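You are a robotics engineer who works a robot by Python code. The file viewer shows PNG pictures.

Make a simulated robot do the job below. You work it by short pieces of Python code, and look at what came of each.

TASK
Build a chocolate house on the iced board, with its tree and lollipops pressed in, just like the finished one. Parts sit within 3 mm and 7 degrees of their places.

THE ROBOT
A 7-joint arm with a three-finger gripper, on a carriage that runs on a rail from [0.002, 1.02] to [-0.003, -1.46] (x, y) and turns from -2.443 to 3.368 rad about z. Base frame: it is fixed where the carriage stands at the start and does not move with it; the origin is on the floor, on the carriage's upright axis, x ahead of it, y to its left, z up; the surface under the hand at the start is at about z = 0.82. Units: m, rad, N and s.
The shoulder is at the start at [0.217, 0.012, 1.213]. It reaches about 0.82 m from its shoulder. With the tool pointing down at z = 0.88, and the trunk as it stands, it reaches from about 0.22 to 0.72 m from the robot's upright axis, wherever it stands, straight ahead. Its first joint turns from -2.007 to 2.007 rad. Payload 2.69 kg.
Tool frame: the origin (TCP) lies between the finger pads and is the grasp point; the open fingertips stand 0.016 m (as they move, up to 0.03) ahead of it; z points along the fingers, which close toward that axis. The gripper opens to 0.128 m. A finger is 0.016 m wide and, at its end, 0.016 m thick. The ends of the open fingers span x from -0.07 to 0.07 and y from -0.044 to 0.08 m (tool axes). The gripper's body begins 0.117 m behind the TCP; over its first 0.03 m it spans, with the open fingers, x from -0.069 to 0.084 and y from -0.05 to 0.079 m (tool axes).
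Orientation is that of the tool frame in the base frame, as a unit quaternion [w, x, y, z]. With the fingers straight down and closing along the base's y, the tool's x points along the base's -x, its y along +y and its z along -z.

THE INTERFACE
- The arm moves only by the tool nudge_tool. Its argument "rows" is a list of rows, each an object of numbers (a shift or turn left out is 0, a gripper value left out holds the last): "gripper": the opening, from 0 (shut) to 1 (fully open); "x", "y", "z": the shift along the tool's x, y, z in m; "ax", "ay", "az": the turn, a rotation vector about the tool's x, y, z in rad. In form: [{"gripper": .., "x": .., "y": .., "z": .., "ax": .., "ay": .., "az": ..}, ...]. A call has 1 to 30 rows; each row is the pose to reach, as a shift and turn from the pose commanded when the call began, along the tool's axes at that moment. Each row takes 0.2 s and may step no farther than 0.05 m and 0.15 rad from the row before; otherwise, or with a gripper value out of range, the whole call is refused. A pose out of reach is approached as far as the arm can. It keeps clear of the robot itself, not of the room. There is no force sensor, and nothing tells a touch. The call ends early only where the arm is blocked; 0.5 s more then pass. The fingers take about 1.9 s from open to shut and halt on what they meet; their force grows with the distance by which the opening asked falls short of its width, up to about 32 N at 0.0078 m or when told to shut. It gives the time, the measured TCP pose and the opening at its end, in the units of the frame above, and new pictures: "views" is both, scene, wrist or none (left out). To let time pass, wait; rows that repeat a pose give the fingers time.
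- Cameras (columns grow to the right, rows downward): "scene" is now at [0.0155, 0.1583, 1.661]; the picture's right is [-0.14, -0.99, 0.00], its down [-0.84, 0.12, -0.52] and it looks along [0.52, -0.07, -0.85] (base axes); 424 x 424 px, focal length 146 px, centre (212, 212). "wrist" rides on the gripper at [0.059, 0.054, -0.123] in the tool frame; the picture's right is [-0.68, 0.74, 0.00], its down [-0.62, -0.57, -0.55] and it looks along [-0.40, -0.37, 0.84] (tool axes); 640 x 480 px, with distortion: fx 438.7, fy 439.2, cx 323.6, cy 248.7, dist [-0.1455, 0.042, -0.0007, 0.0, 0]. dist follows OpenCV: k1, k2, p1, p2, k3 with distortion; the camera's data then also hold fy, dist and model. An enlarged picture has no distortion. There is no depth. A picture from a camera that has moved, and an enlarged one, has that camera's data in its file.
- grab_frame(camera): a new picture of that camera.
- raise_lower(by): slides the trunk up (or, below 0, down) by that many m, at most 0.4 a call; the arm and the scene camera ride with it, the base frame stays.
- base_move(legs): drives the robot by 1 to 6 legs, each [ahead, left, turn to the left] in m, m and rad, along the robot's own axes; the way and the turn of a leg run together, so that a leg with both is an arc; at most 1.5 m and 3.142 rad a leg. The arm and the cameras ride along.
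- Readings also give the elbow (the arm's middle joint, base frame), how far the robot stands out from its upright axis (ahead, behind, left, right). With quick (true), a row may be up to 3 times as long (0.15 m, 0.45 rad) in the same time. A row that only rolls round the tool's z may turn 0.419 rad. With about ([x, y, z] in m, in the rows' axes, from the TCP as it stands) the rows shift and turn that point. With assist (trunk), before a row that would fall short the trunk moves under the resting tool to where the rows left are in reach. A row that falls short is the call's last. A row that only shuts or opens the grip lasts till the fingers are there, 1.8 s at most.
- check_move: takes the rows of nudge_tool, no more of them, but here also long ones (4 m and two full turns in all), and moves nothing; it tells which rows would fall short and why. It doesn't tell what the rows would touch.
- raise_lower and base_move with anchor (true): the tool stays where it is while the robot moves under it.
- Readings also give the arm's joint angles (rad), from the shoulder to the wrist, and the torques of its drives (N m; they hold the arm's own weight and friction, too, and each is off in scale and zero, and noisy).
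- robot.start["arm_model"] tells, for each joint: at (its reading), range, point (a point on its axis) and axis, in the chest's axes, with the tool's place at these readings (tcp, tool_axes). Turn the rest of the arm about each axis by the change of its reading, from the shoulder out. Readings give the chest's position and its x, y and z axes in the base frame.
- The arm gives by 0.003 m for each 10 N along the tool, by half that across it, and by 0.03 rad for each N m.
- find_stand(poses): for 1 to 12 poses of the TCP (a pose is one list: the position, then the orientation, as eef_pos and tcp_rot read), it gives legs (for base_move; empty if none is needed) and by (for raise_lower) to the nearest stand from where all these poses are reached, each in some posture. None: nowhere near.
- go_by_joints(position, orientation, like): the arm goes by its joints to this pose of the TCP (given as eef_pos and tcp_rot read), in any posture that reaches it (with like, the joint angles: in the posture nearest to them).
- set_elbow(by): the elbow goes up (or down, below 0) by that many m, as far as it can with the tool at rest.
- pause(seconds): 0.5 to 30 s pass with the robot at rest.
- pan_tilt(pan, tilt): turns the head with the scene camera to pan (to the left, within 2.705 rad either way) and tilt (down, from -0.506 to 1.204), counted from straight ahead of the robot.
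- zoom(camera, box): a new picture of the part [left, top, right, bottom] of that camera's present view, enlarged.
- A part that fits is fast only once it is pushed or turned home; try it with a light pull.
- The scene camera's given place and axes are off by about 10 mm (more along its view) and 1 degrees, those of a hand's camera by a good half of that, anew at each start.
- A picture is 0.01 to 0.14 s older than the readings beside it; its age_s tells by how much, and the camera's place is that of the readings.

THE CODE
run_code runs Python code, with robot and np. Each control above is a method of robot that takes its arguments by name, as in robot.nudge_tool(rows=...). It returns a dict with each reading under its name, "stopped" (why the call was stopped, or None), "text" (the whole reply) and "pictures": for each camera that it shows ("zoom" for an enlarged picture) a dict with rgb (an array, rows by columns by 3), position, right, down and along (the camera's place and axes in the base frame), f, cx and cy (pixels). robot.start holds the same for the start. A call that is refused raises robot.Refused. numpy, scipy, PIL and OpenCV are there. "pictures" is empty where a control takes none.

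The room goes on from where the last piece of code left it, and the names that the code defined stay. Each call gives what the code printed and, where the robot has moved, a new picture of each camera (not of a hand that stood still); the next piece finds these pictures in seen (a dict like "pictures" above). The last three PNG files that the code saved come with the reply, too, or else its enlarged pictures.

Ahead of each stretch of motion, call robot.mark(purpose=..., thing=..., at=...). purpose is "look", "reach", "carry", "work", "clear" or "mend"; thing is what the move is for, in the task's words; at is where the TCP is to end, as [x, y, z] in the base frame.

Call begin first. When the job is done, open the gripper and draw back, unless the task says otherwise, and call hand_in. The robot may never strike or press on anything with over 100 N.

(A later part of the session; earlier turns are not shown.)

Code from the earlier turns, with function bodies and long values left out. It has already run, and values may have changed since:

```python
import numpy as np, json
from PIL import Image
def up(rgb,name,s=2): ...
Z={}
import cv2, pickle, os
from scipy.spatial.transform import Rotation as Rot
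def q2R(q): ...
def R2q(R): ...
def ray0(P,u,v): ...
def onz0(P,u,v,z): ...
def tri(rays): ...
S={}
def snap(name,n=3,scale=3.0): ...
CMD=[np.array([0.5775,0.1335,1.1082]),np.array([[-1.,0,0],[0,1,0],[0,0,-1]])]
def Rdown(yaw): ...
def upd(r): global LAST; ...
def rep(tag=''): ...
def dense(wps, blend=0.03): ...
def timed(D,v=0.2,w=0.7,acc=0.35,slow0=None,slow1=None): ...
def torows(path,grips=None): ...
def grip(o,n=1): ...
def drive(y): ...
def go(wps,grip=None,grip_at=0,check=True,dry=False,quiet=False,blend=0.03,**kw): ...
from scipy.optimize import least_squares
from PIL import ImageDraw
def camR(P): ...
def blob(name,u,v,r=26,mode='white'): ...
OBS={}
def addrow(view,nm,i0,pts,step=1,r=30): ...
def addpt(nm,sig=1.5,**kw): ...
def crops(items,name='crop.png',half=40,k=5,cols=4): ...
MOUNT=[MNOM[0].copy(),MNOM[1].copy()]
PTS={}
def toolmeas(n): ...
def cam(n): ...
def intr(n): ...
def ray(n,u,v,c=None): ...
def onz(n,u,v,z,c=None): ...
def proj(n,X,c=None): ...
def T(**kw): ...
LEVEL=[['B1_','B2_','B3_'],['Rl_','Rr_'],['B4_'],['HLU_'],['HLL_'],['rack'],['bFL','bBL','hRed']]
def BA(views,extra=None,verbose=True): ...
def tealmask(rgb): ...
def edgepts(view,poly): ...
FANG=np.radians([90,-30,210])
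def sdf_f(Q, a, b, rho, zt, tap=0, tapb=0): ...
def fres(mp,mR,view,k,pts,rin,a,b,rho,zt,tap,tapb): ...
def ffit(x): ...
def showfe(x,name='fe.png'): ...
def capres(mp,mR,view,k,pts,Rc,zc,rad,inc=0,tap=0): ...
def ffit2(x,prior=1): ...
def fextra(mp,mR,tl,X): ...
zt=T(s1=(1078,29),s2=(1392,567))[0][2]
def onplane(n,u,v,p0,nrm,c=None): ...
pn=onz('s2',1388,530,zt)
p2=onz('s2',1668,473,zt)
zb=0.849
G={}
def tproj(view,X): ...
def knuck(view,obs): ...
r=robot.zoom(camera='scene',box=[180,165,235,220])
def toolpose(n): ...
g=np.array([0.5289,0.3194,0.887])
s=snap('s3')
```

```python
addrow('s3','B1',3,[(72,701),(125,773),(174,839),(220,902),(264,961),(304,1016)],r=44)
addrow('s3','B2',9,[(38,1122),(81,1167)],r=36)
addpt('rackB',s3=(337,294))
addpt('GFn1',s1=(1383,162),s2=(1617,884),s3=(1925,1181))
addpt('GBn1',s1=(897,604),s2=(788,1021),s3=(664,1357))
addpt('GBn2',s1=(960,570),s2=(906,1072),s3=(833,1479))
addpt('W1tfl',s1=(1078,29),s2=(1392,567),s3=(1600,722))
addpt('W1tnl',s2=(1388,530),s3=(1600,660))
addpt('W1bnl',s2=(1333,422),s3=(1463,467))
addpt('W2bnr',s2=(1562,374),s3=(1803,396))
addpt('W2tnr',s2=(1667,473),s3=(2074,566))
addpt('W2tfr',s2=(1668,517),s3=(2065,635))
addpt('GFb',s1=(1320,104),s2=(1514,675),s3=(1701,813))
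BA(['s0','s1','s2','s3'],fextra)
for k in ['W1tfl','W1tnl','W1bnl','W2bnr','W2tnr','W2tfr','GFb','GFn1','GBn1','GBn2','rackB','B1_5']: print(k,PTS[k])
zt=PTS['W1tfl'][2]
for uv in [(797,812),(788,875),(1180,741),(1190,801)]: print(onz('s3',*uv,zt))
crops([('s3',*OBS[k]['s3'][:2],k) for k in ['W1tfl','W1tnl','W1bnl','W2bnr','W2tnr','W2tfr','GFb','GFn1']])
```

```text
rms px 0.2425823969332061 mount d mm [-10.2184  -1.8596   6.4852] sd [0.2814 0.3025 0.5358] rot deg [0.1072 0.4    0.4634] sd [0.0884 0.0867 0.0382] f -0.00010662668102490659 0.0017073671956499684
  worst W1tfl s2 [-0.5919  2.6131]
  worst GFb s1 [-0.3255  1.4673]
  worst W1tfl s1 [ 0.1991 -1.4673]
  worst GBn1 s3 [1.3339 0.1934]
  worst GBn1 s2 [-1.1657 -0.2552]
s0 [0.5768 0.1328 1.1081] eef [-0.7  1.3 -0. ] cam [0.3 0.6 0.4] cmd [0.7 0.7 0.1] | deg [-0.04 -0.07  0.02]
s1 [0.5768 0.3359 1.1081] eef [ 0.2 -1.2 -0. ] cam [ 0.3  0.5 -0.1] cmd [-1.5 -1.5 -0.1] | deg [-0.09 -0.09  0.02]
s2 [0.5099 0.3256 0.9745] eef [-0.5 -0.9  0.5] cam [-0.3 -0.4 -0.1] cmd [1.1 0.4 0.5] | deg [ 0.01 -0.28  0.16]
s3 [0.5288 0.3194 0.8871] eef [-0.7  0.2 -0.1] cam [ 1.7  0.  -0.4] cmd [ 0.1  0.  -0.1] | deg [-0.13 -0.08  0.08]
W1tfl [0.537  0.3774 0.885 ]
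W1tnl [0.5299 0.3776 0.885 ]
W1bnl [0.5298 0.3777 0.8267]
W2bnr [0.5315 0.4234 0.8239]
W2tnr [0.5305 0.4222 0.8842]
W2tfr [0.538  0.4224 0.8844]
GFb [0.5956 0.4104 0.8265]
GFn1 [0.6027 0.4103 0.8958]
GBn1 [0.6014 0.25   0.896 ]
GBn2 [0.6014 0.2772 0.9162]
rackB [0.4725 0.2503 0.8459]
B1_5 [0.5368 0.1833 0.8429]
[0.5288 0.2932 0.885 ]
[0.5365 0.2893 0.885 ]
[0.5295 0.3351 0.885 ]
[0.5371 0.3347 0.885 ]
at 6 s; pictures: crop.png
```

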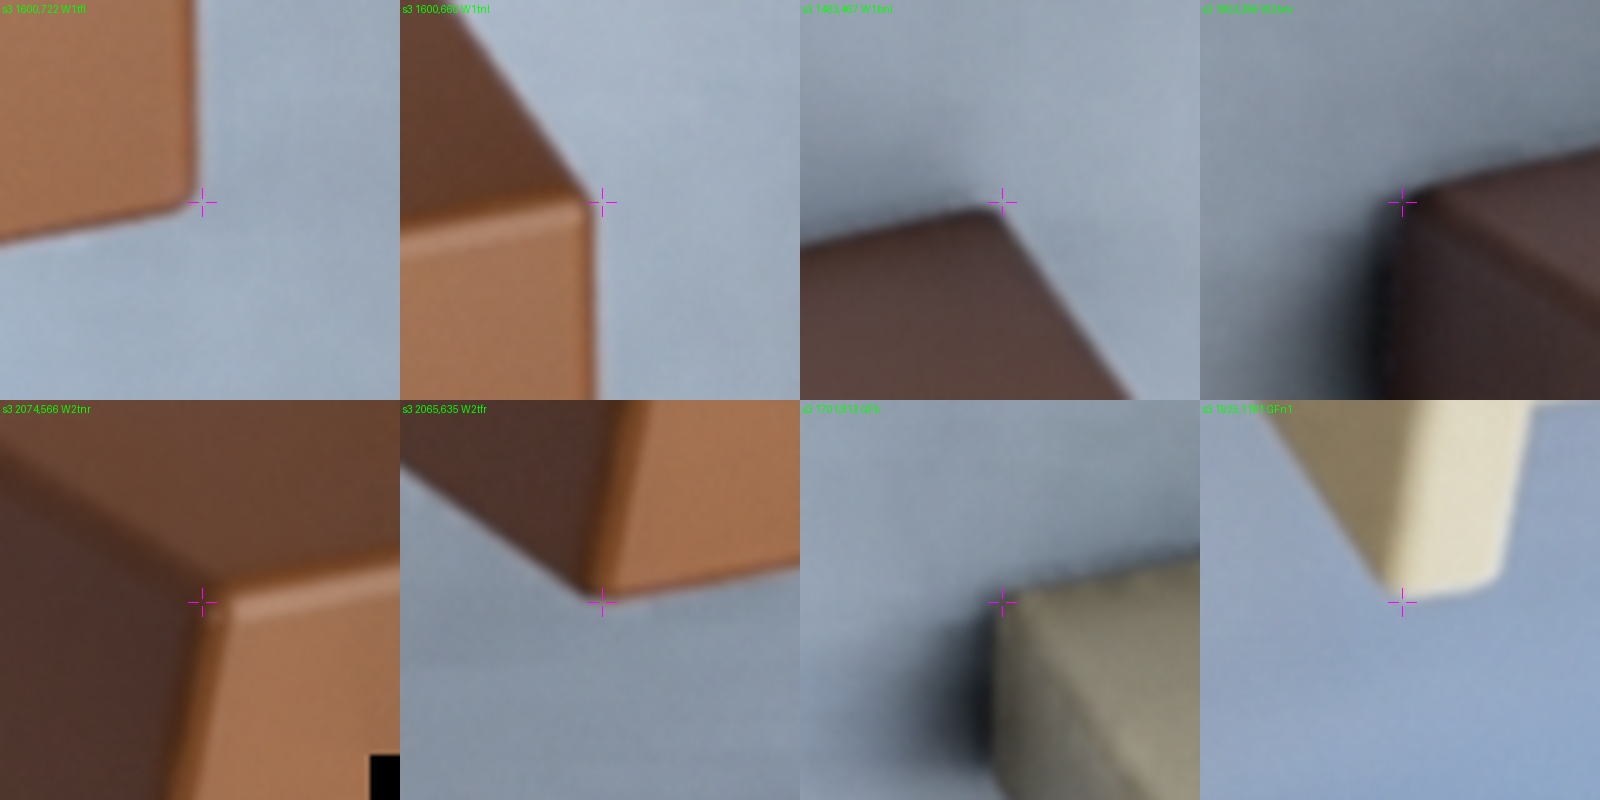

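```python
grip(0.009)
s=snap('s4')
robot.mark(purpose='carry',thing='side wall',at=[0.535,-0.33,0.901])
go([(CMD[0]+[0,0,0.04],CMD[1]),(CMD[0]+[0.0,-0.03,0.115],Rdown(36))],v=0.15,slow0=(0.015,0.05))
s=snap('s5'); Image.fromarray(s['rgb']).save('s5.png')
Image.fromarray(S['s4']['rgb'][300:1200,500:1800]).save('s4c.png')
```

```text
grip t 6.8 eef [0.5284 0.3197 0.8868] eef-cmd mm [-0.5  0.3 -0.2] rot deg [-0.11 -0.03  0.16] open 0.0153 stopped None
   q [0.016, -0.382, 0.894, 2.012, -0.077, 0.271, -0.209] tau [0.5, 0.27, -12.28, -2.22, 0.0, 0.02, -0.04] base [-0.0003, 0.2018, 0.001] chest [-0.0014, 0.2013, 1.2331]
go t 8.6 eef [0.5299 0.2891 1.0033] eef-cmd mm [ 1.  -0.3  1.3] rot deg [ 0.04  0.25 -0.14] open 0.0153 stopped None
   q [0.079, -0.382, 0.536, 2.051, -0.166, 0.649, -0.49] tau [0.29, 0.48, -10.69, -3.51, -0.06, -0.05, -0.01] base [-0.0004, 0.2018, 0.001] chest [-0.0015, 0.2013, 1.2331]
at 9 s; pictures: scene, wrist, s4c.png
```

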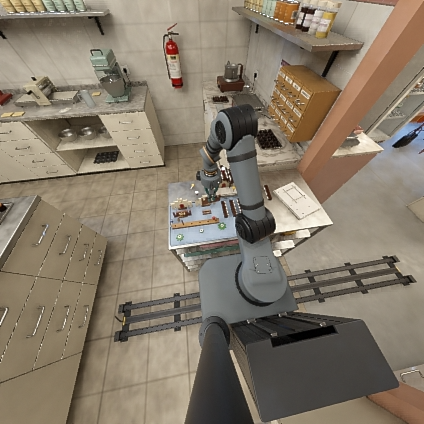

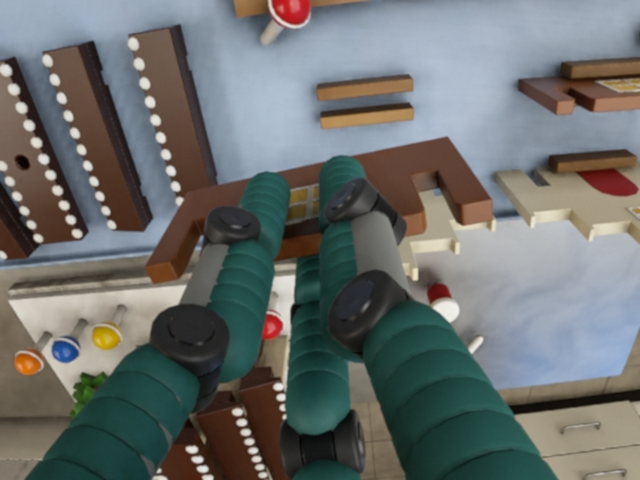

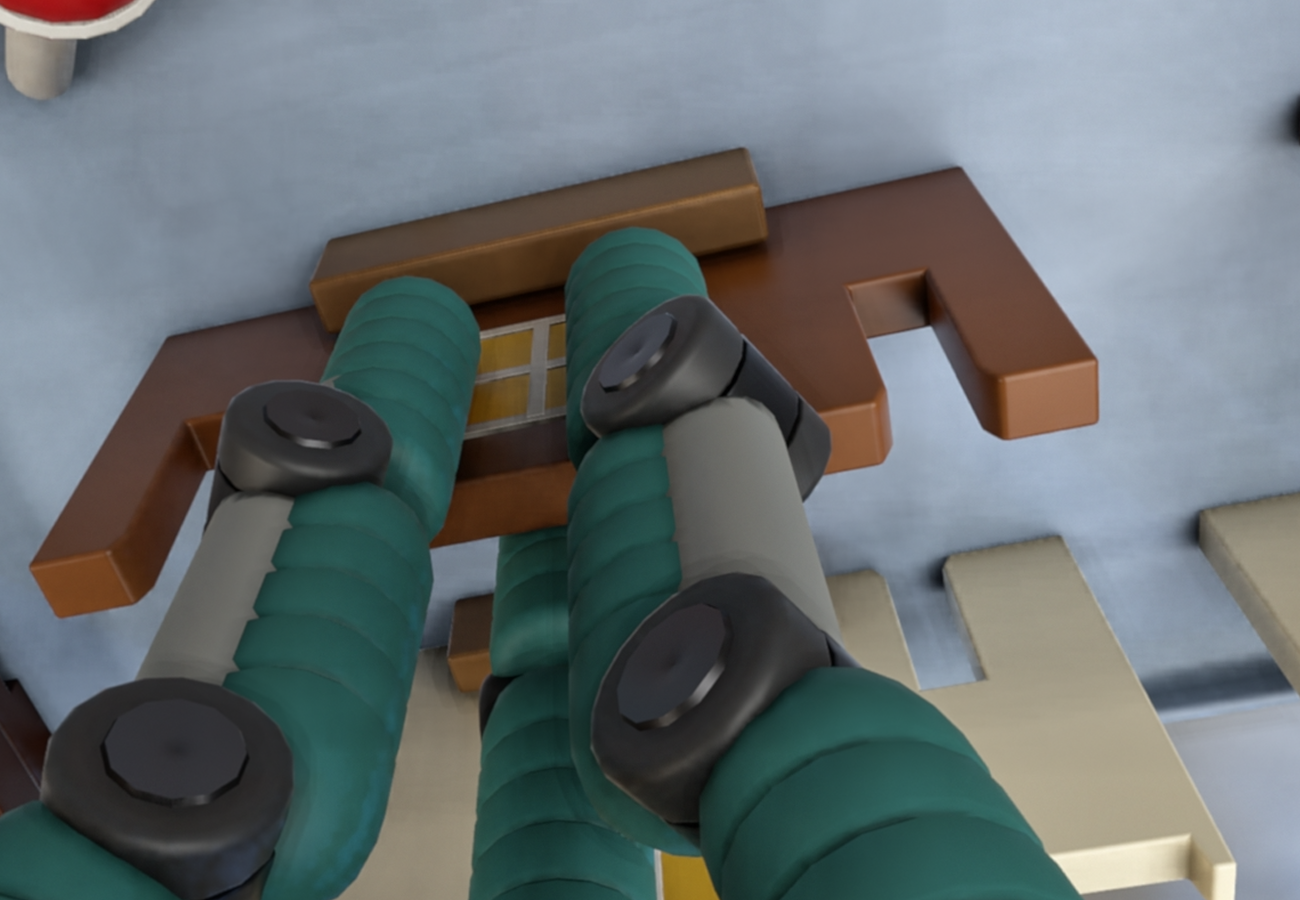

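```python
drive(-0.30)
s=snap('s6'); Image.fromarray(s['rgb']).save('s6.png')
```

```text
drive t 11.4 eef [ 0.5298 -0.2179  1.0025] eef-cmd mm [ 0.2 -2.2  0.4] rot deg [ 0.    0.36 -0.36] open 0.0153 stopped None
   q [0.079, -0.384, 0.538, 2.053, -0.162, 0.646, -0.49] tau [-0.71, -0.07, -10.57, -3.95, -0.03, 0.07, 0.02] base [0.0042, -0.3026, -0.005] chest [-0.0008, -0.3038, 1.2332]
[[1.0, -0.0026, -0.0001], [0.0026, 1.0, 0.0013], [0.0001, -0.0013, 1.0]]
at 11 s; pictures: scene, wrist
```

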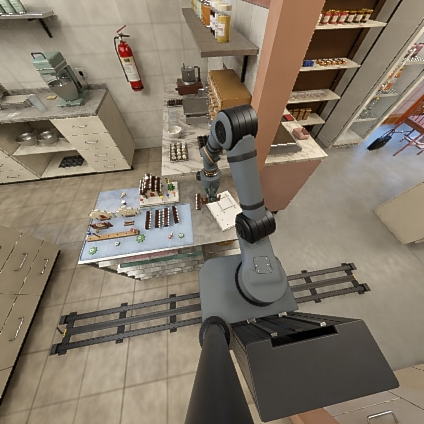

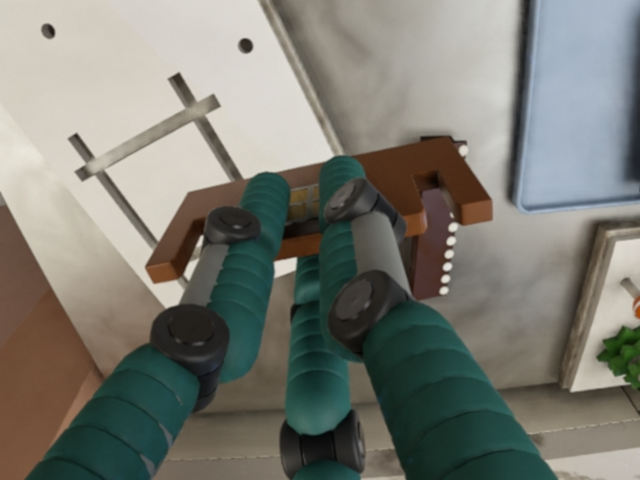

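View /workdir/runs/start0/s6.png

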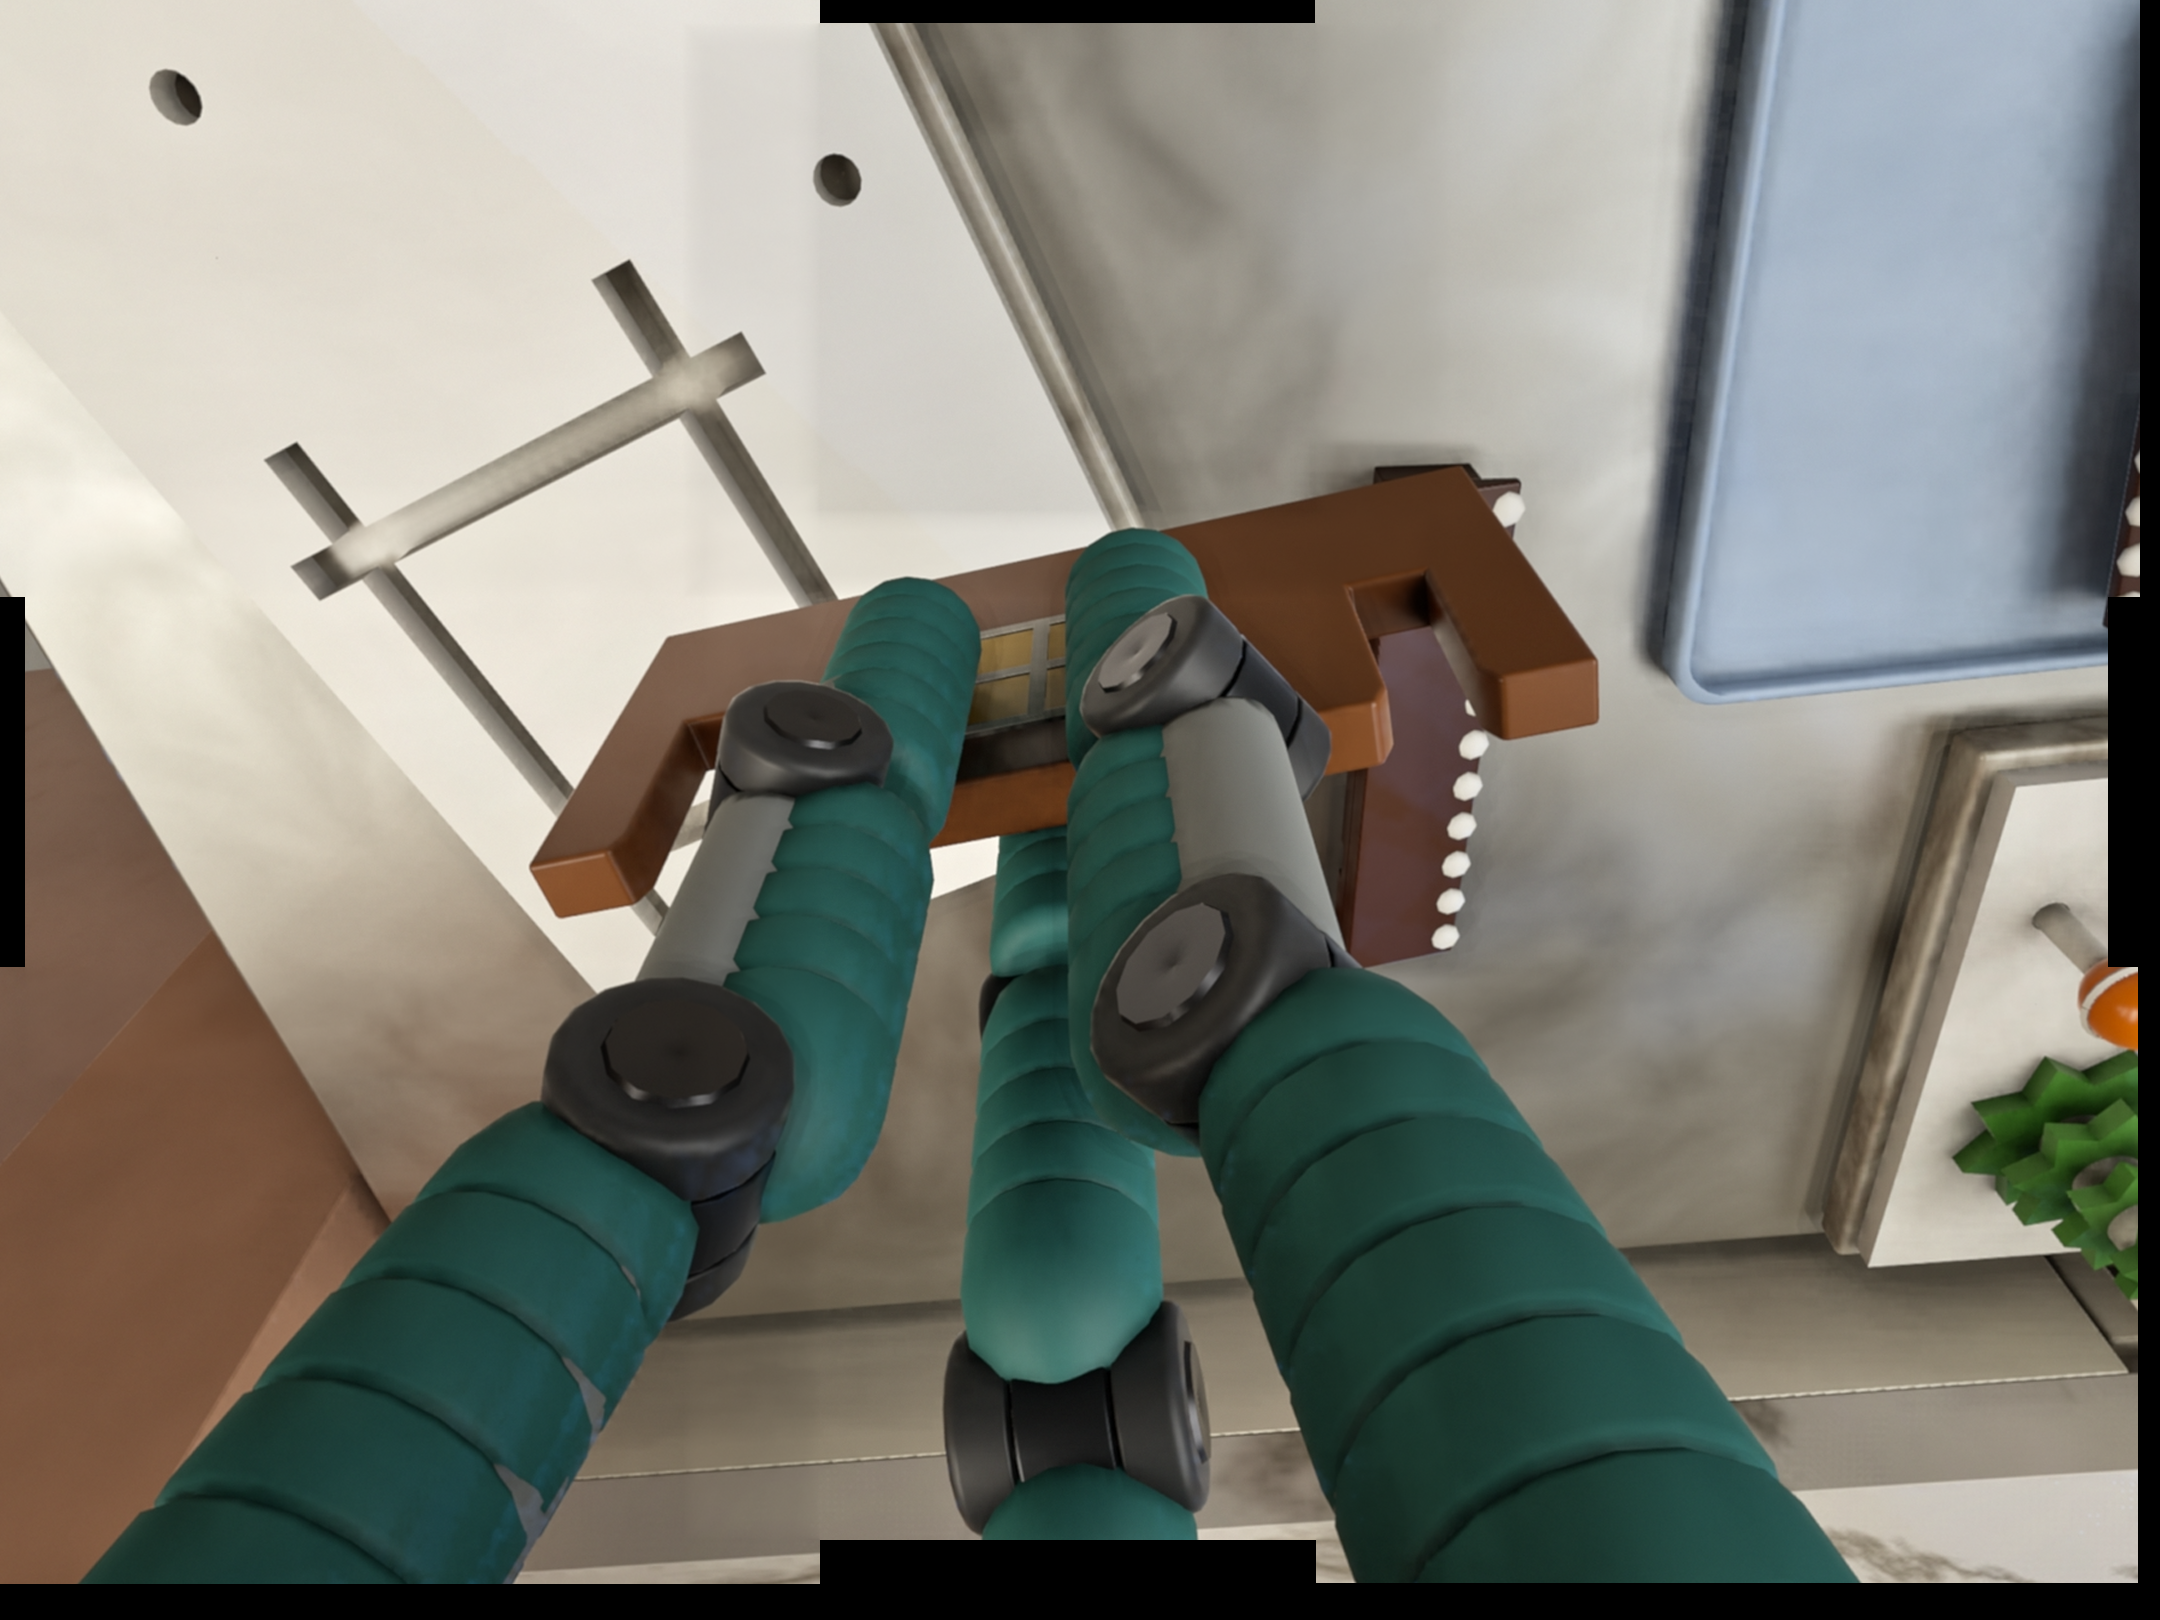

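View /workdir/runs/start0/s5.png

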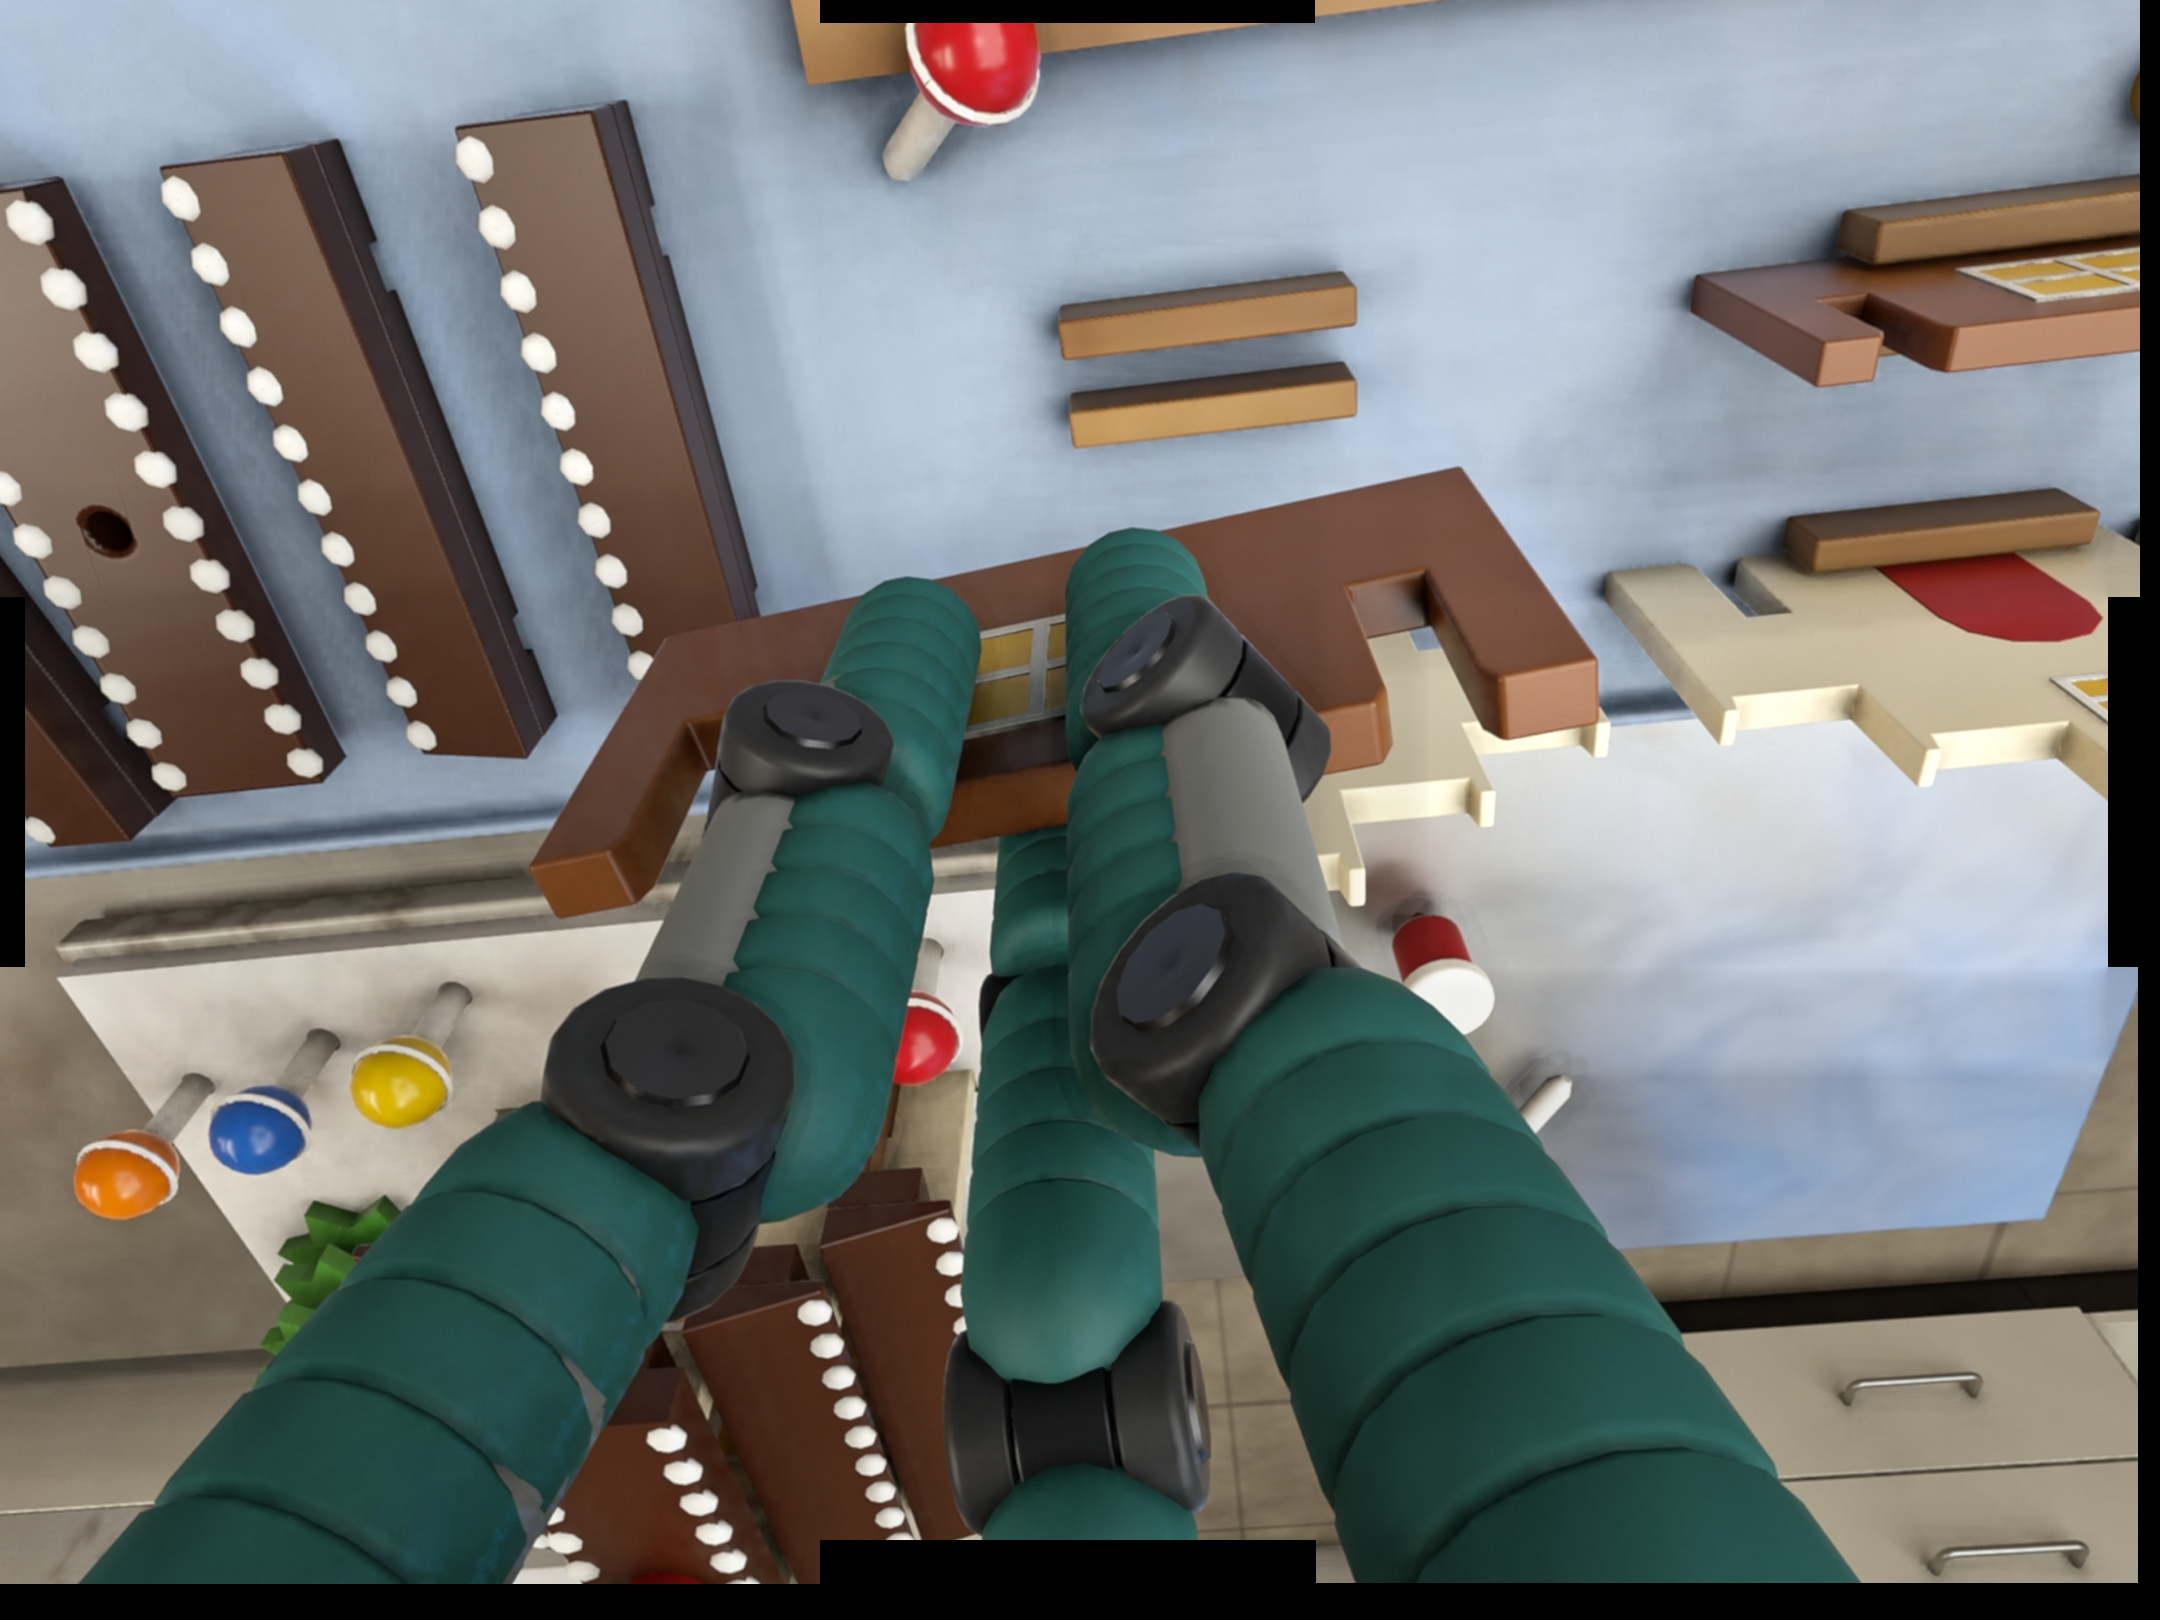

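```python
print(knuck('s5',[(0,-1,(1175,965)),(1,1,(678,1050)),(2,-1,(1195,1400))]))
print(knuck('s5',[(0,-1,(1138,652)),(1,1,(813,716))]))
def fingermask(view,margin=0.002):
    s=S[view]; H,W=s['rgb'].shape[:2]; m=np.zeros((H,W),np.uint8); Rr=s['opening']/2+0.008
    r2=np.interp(s['opening'],[0.0153,0.0397,0.128],[0.0277,0.0355,0.075]); dz=np.interp(s['opening'],[0,0.05,0.09,0.128],[0,0,-0.005,-0.0144])
    chain=[[(Rr,0.0226+dz,0.008),(Rr,-0.008+dz,0.008)],[(Rr+0.007,-0.0126+dz,0.0105),(r2,-0.055+dz/2,0.0115)],[(Rr,-0.016+dz,0.008),(r2-0.007,-0.05+dz/2,0.009)],[(r2,-0.055+dz/2,0.0115),(0.04,-0.105,0.010)]]
    for k in range(3):
        er=np.array([np.cos(FANG[k]),np.sin(FANG[k]),0])
        for a,b in chain:
            for t in np.linspace(0,1,25):
                r,z,rad=np.array(a)*(1-t)+np.array(b)*t
                Y=(er*r+[0,0,z]-MOUNT[0])@MOUNT[1]
                if Y[2]<0.02: continue
                u=s['cx']+s['f']*Y[0]/Y[2]; v=s['cy']+s['f']*Y[1]/Y[2]
                cv2.circle(m,(int(u),int(v)),int(s['f']*(rad+margin)*np.linalg.norm(Y)**0.5/Y[2]**1.5),1,-1)
    m|=cv2.dilate((s['rgb'].max(2)==0).astype(np.uint8),np.ones((15,15),np.uint8))
    return m
def hullmask(view,X,c=None,d=8):
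    m=np.zeros(S[view]['rgb'].shape[:2],np.uint8); cv2.fillConvexPoly(m,cv2.convexHull(proj(view,X,c).astype(np.int32)),1)
    return cv2.dilate(m,np.ones((2*d+1,2*d+1),np.uint8))
_BL={}
def blurred(view):
    if view not in _BL:
        if len(_BL)>6: _BL.pop(next(iter(_BL)))
        _BL[view]=cv2.GaussianBlur((S[view] if view in S else Z[view])['rgb'].astype(np.float32),(0,0),1.0)
    return _BL[view]
def find_edges(view,segs,c,search=8,step=9,mask=None,pol=0,thr=14,trim=5):
    img=blurred(view); H,W=img.shape[:2]; out=[]; uv=proj(view,segs,c); ss=np.arange(-search-1,search+1.01,0.25)
    for i,(a,b) in enumerate(uv):
        L=np.linalg.norm(b-a)
        if L<2*trim+2 or L>6000: continue
        t=(b-a)/L; n=np.array([-t[1],t[0]])
        for s in np.linspace(trim,L-trim,max(2,int((L-2*trim)/step))):
            p=a+t*s
            if not(search+3<p[0]<W-search-3 and search+3<p[1]<H-search-3): continue
            if mask is not None and mask[int(p[1]),int(p[0])]: continue
            pr=0
            for o in(-1.5,0,1.5):
                q=p+t*o+ss[:,None]*n
                pr=pr+cv2.remap(img,q[:,0].astype(np.float32)[None],q[:,1].astype(np.float32)[None],cv2.INTER_LINEAR)[0]/3
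            d=pr[8:]-pr[:-8]; pl=pol[i] if np.ndim(pol) else pol
            g=np.linalg.norm(d,axis=1) if pl==0 else pl*d.sum(1)/1.73
            k=g.argmax()
            if g[k]<thr or k==0 or k==len(g)-1: continue
            lo=k; hi=k
            while lo>0 and g[lo-1]>0.7*g[k] and k-lo<8: lo-=1
            while hi<len(g)-1 and g[hi+1]>0.7*g[k] and hi-k<8: hi+=1
            w=g[lo:hi+1]-0.7*g[k]; out.append((i,*(p+n*((ss[4:-4][lo:hi+1]*w).sum()/w.sum()))))
    return np.array(out).reshape(-1,3)
def edge_res(view,segs,c,E):
    uv=proj(view,segs,c)[E[:,0].astype(int)]; t=uv[:,1]-uv[:,0]; t/=np.linalg.norm(t,axis=1)[:,None]
    d=E[:,1:]-uv[:,0]; return d[:,1]*t[:,0]-d[:,0]*t[:,1]
def overlay(view,segsets,c=None,name='ov.png',box=None,k=1.0,E=None,pts=None):
    im=Image.fromarray((S[view] if view in S else Z[view])['rgb']); box=box or (0,0,im.width,im.height)
    im=im.crop(box); im=im.resize((int(im.width*k),int(im.height*k)),Image.BICUBIC); d=ImageDraw.Draw(im); o=np.array(box[:2])
    for segs,col in zip(segsets,[(255,0,255),(0,255,0),(0,120,255),(255,255,0),(255,0,0)]):
        for a,b in (proj(view,segs,c)-o+0.5)*k: d.line([tuple(a),tuple(b)],fill=col)
    if E is not None:
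        for q in (E[:,1:]-o+0.5)*k: d.ellipse([q[0]-1.5,q[1]-1.5,q[0]+1.5,q[1]+1.5],fill=(255,0,0))
    if pts is not None:
        for q in (proj(view,pts,c)-o+0.5)*k: d.line([q[0]-6,q[1],q[0]+6,q[1]],fill=(0,255,255)); d.line([q[0],q[1]-6,q[0],q[1]+6],fill=(0,255,255))
    im.save(name)
def loop(P): P=np.array(P,float); return np.stack([P,np.roll(P,-1,0)],1)
def xf(X,pose): return np.asarray(X,float)@pose[1].T+pose[0]
def pose6(x,base): return (base[0]+x[:3],Rot.from_rotvec(x[3:6]).as_matrix()@base[1])
def inv(p): return (-p[1].T@p[0],p[1].T)
def mul(a,b): return (a[0]+a[1]@b[0],a[1]@b[1])
def Rz(d): return Rot.from_euler('z',d,degrees=True).as_matrix()
def groove_segs(g):
    sx,sy,w,Lx,Ly=g
    q=[(sx+w,sy-w),(Lx,sy-w),(Lx,sy+w),(sx+w,sy+w),(sx+w,Ly),(sx-w,Ly),(sx-w,sy+w)]
    q=np.array(q); P=np.r_[q,(q*[-1,1])[::-1],q*[-1,-1],(q*[1,-1])[::-1]]
    inner=np.array([(sx-w,sy-w),(sx-w,-sy+w),(-sx+w,-sy+w),(-sx+w,sy-w)])
    z=lambda A:np.c_[A,np.zeros(len(A))]
    return np.r_[loop(z(P)),loop(z(inner))]
GP=np.array([0.045,0.042,0.0042,0.0697,0.058])
pts=np.array(list(G.values())); BOARD=(pts.mean(0),Rz(18.1)); print(BOARD[0])
# hand points to tie s5,s6 into the adjustment
addrow('s5','B1',0,[(474,158),(497,227),(518,291),(538,353),(558,411),(576,466),(594,520),(611,571),(627,620)],r=36)
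addrow('s5','B2',0,[(181,198),(210,264),(238,326),(265,386),(290,442),(314,497),(338,549),(360,598),(381,646),(402,691),(421,736)],r=36)
addrow('s5','Rl',0,[(29,221),(63,288),(96,351),(126,412),(155,469),(183,523),(209,575),(235,625),(259,673),(282,718),(305,762)],r=36)
addrow('s5','Rr',6,[(62,592),(90,641),(118,688),(144,733),(169,777)],r=36)
addrow('s5','HLU',0,[(814,1312),(826,1345),(839,1377),(850,1407),(860,1436),(871,1464),(881,1491),(890,1517)])
addrow('s5','HRl',0,[(666,1439),(683,1471),(699,1502),(714,1532),(729,1560)])
addpt('HbFR',s5=(57,979),s6=(2016,787)); addpt('rackB',s5=(808,85))
addpt('HbBR',s0=(1265,1033),s6=(1869,1268)); OBS.pop('HbBR')
addrow('s6','B4',10,[(1445,937),(1450,901),(1456,864),(1461,825),(1467,786)],-1)
addpt('gf1',s0=(64,958),s6=(592,280)); addpt('gf2',s0=(68,942),s6=(630,259)); addpt('gb1',s0=(41,1100),s6=(264,460)); addpt('gb2',s0=(43,1086),s6=(297,441))
addpt('gr1',s0=(132,941),s6=(742,331)); addpt('gr2',s0=(158,950),s6=(766,373)); addpt('gr3',s0=(115,1143),s6=(320,601)); addpt('gr4',s0=(92,1135),s6=(290,567))
LEVEL[-1]+=['gf','gb','gr']
BA(['s0','s1','s2','s3','s5','s6'],fextra)
print({k:PTS[k] for k in PTS if k[0] in 'gbh'})
```

```text
(array([ 0.023 , -0.0572,  0.0089]), array([-3.97  , -0.7726, -3.325 ,  0.2181, -3.2977, -0.1624]))
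(array([ 0.022 , -0.0145,  0.0088]), array([-0.2494, -1.2175,  0.2577,  1.2579]))
[ 0.5766 -0.3158  0.849 ]
rms px 0.2430436241380342 mount d mm [-10.0998  -1.8535   6.5054] sd [0.2643 0.2701 0.5304] rot deg [0.1112 0.3586 0.4505] sd [0.0728 0.0784 0.035 ] f -0.00019155578020489862 0.0015203695400148847
  worst W1tfl s2 [-0.568   2.6836]
  worst W1tfl s1 [ 0.2172 -1.5871]
  worst HbFR s5 [-0.4471 -1.3919]
  worst GBn1 s3 [1.3314 0.1911]
  worst GFb s1 [-0.2775  1.2957]
s0 [0.5772 0.1329 1.1083] eef [-1.1  1.2 -0.2] cam [-0.   0.6  0.3] cmd [ 0.3  0.6 -0.1] | deg [-0.08 -0.08  0.04]
s1 [0.577  0.3359 1.1082] eef [ 0.  -1.2 -0.1] cam [ 0.1  0.5 -0.2] cmd [-1.7 -1.5 -0.2] | deg [-0.11 -0.1   0.04]
s2 [0.5101 0.3255 0.9745] eef [-0.7 -0.8  0.5] cam [-0.6 -0.3 -0.1] cmd [0.9 0.5 0.5] | deg [-0.01 -0.29  0.19]
s3 [0.5292 0.3192 0.8872] eef [-1.1  0.4 -0.2] cam [ 1.3  0.1 -0.5] cmd [-0.3  0.2 -0.2] | deg [-0.15 -0.09  0.11]
s5 [0.5299 0.2889 1.0028] eef [-0.   0.2  0.5] cam [ 1.1 -0.5 -0.2] cmd [-1.   0.5 -0.8] | deg [ 0.04  0.2  -0.08]
s6 [ 0.5296 -0.218   1.0024] eef [0.2 0.1 0.1] cam [ 0.7 -0.3  0.1] cmd [ 0.   2.3 -0.3] | deg [ 0.05  0.23 -0.26]
{'bFL': array([ 0.6302, -0.1893,  0.8471]), 'bBL': array([ 0.6859, -0.3607,  0.8471]), 'hRed': array([ 0.6119, -0.2145,  0.8471]), 'gf1': array([ 0.4995, -0.3062,  0.8471]), 'gf2': array([ 0.4968, -0.2977,  0.8471]), 'gb1': array([ 0.5256, -0.3867,  0.8471]), 'gb2': array([ 0.5226, -0.378 ,  0.8471]), 'gr1': array([ 0.5126, -0.2796,  0.8471]), 'gr2': array([ 0.5212, -0.2769,  0.8471]), 'gr3': array([ 0.5575, -0.3889,  0.8471]), 'gr4': array([ 0.549 , -0.3919,  0.847 ])}
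at 11 s; pictures: none, as the robot has not moved
```

```python
def fingermask(view,margin=0.0015):
    s=S[view]; H,W=s['rgb'].shape[:2]; m=np.zeros((H,W),np.uint8); Rr=s['opening']/2+0.008
    r2=np.interp(s['opening'],[0,0.0153,0.0397,0.128],[0.0155,0.023,0.0355,0.08]); dz=np.interp(s['opening'],[0,0.0153,0.04,0.07,0.128],[-0.0035,-0.0019,0,0,-0.0144])
    chain=[[(Rr,0.0226+dz,0.008),(Rr,-0.008+dz,0.008)],[(Rr+0.0068,-0.0126+dz,0.011),(r2,-0.055+dz,0.0115)],[(Rr,-0.016+dz,0.008),(r2-0.007,-0.05+dz,0.009)],[(r2,-0.055+dz,0.0105),(0.04,-0.105,0.010)]]
    for k in range(3):
        er=np.array([np.cos(FANG[k]),np.sin(FANG[k]),0])
        for a,b in chain:
            for t in np.linspace(0,1,25):
                r,z,rad=np.array(a)*(1-t)+np.array(b)*t
                Y=(er*r+[0,0,z]-MOUNT[0])@MOUNT[1]
                if Y[2]<0.02: continue
                u=s['cx']+s['f']*Y[0]/Y[2]; v=s['cy']+s['f']*Y[1]/Y[2]
                cv2.circle(m,(int(u),int(v)),int(s['f']*(rad+margin)*np.linalg.norm(Y)**0.5/Y[2]**1.5),1,-1)
    m|=cv2.dilate((s['rgb'].max(2)==0).astype(np.uint8),np.ones((15,15),np.uint8))
    return m
def wall_prof(w):
    L,H,t,a,b,hs,c,ch=w
    q=np.array([(L,0),(L,H),(b+c,H),(b,H-ch),(b,hs),(a,hs),(a,H-ch),(a-c,H)])
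    return np.r_[q,(q*[-1,1])[::-1]]
def prism(prof,t):
    A=np.c_[prof[:,0],np.full(len(prof),-t),prof[:,1]]; B=A*[1,-1,1]; return A,B
def prism_vis(prof,t,eye):
    # visible edges of an extruded profile (ccw in x,z), eye in the part's frame; returns index function
    A,B=prism(prof,t); n=len(prof); V=np.r_[A,B]; e=np.roll(prof,-1,0)-prof; nr=np.c_[e[:,1],np.zeros(n),-e[:,0]]
    vis=((eye-A)*nr).sum(1)>0; fa=eye[1]<-t; fb=eye[1]>t; I=[]
    for i in range(n):
        j=(i+1)%n
        if fa or vis[i]: I.append((i,j))
        if fb or vis[i]: I.append((n+i,n+j))
        if vis[i] or vis[i-1]: I.append((i,n+i))
    return np.array(I)
def selfocc(view,prof,t,pose,c,E,segs):
    # drop edge points hidden behind the part's own near face
    if len(E)==0: return E
    eye=xf(c[0],inv(pose)); A,B=prism(prof,t); F=A if eye[1]<0 else B
    poly=proj(view,xf(F,pose),c).astype(np.float32); loc=xf(segs,inv(pose))
    keep=[]
    for i,u,v in E:
        near=np.all(np.sign(loc[int(i),:,1])==np.sign(eye[1]))
        keep.append(near or abs(eye[1])<t or cv2.pointPolygonTest(poly,(u,v),True)<-6)
    return E[np.array(keep)]
WP=np.array([0.058,0.0583,0.0039,0.0373,0.0468,0.0305,0.0012,0.004])
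W1=(np.array([0.5332,0.3195,0.8266]),Rz(89.5))
def fit_prism(views,proffn,par,pose,free,searches=(10,5,4),cams=None,masks=None,prior=None,psig=None):
    cams=cams or {v:cam(v) for v in views}; masks=masks or {v:fingermask(v) for v in views}; par=np.array(par,float); pose0=pose; x=np.zeros(6+len(free)); par0=par.copy()
    def get(x):
        p=par0.copy(); p[free]+=x[6:]; return pose6(x,pose0),p
    for sr in searches:
        pose,par=get(x); D=[]
        for v in views:
            I=prism_vis(proffn(par),par[2],xf(cams[v][0],inv(pose))); V=xf(np.concatenate(prism(proffn(par),par[2])),pose)
            E=find_edges(v,V[I],cams[v],search=sr,mask=masks[v]); E=selfocc(v,proffn(par),par[2],pose,cams[v],E,V[I]); D.append((v,I,E))
        def res(x):
            pose,par=get(x); V=xf(np.concatenate(prism(proffn(par),par[2])),pose)
            return np.concatenate([edge_res(v,V[I],cams[v],E) for v,I,E in D if len(E)]+[x[6:]/0.001,x[:6]/(psig if psig is not None else np.r_[[0.003]*3,[0.03]*3])])
        sol=least_squares(res,x,loss='cauchy',f_scale=1.0,x_scale=0.001); x=sol.x
    pose,par=get(x); sd=np.sqrt(np.diag(np.linalg.inv(sol.jac.T@sol.jac)))
    print('n',len(sol.fun),'median |r|',np.median(np.abs(sol.fun)).round(2),'pos',pose[0],'sd mm',sd[:3]*1e3,'euler zyx',Rot.from_matrix(pose[1]).as_euler('ZYX',degrees=True).round(2),'sd',np.degrees(sd[3:6]).round(2))
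    if len(free): print('par',par*1000)
    return pose,par,D
W1,WP,D=fit_prism(['s1','s2','s3'],wall_prof,WP,W1,[0,1,2,3,4,5])
TC=lambda:(MOUNT[0],MOUNT[1])
WH=mul(inv(toolpose('s3')),W1); print('in hand before closing',WH[0],Rot.from_matrix(WH[1]).as_euler('ZYX',degrees=True))
WH,_,D=fit_prism(['s5','s6'],wall_prof,WP,WH,[],cams={'s5':TC(),'s6':TC()})
v,I,E=D[1]; V=xf(np.concatenate(prism(wall_prof(WP),WP[2])),WH)
overlay('s6',[V[I]],TC(),box=(500,430,1650,950),k=1.5,E=E,name='ov1.png')
def fit_board(views,masks):
    global BOARD,GP
    x=np.zeros(9); B0=BOARD; G0=GP.copy()
    get=lambda x:((B0[0]+x[:3],Rz(np.degrees(x[3]))@B0[1]),G0+x[4:])
    for sr in (14,6,4):
        B,g=get(x); D=[(v,find_edges(v,xf(groove_segs(g),B),cam(v),search=sr,mask=masks[v],thr=20)) for v in views]
        def res(x):
            B,g=get(x); return np.concatenate([edge_res(v,xf(groove_segs(g),B),cam(v),E) for v,E in D]+[x/0.01])
        sol=least_squares(res,x,loss='cauchy',x_scale=0.001); x=sol.x
    BOARD,GP=get(x); print(BOARD[0],Rot.from_matrix(BOARD[1]).as_euler('ZYX',degrees=True),GP*1000,np.median(np.abs(sol.fun)),len(sol.fun)); return D
BOARD=(np.array([0.5778,-0.3201,0.8471]),Rz(18.1))
m6=fingermask('s6')|hullmask('s6',V,TC())
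D=fit_board(['s0','s1','s6'],{'s0':fingermask('s0'),'s1':fingermask('s1'),'s6':m6})
overlay('s6',[xf(groove_segs(GP),BOARD)],box=(200,200,1000,1000),k=1.5,E=D[2][1],name='ov2.png')
```

```text
n 338 median |r| 0.58 pos [0.5332 0.3194 0.8279] sd mm [0.0921 0.121  0.2868] euler zyx [89.59  0.08  0.21] sd [0.08 0.11 0.04]
par [57.6806 57.3141  3.8397 37.2571 46.7525 29.9726  1.2     4.    ]
in hand before closing [-0.0036 -0.0017  0.0593] [ 120.0154    0.0666 -179.6966]
n 409 median |r| 0.35 pos [-0.0032 -0.0017  0.0591] sd mm [0.0227 0.0261 0.0512] euler zyx [ 120.06   -0.1  -179.45] sd [0.04 0.04 0.03]
[ 0.578  -0.3207  0.8468] [17.9612  0.      0.    ] [45.0482 42.1919  4.5197 70.2208 58.8575] 0.17519728457978756 555
at 11 s; pictures: ov1.png, ov2.png
```

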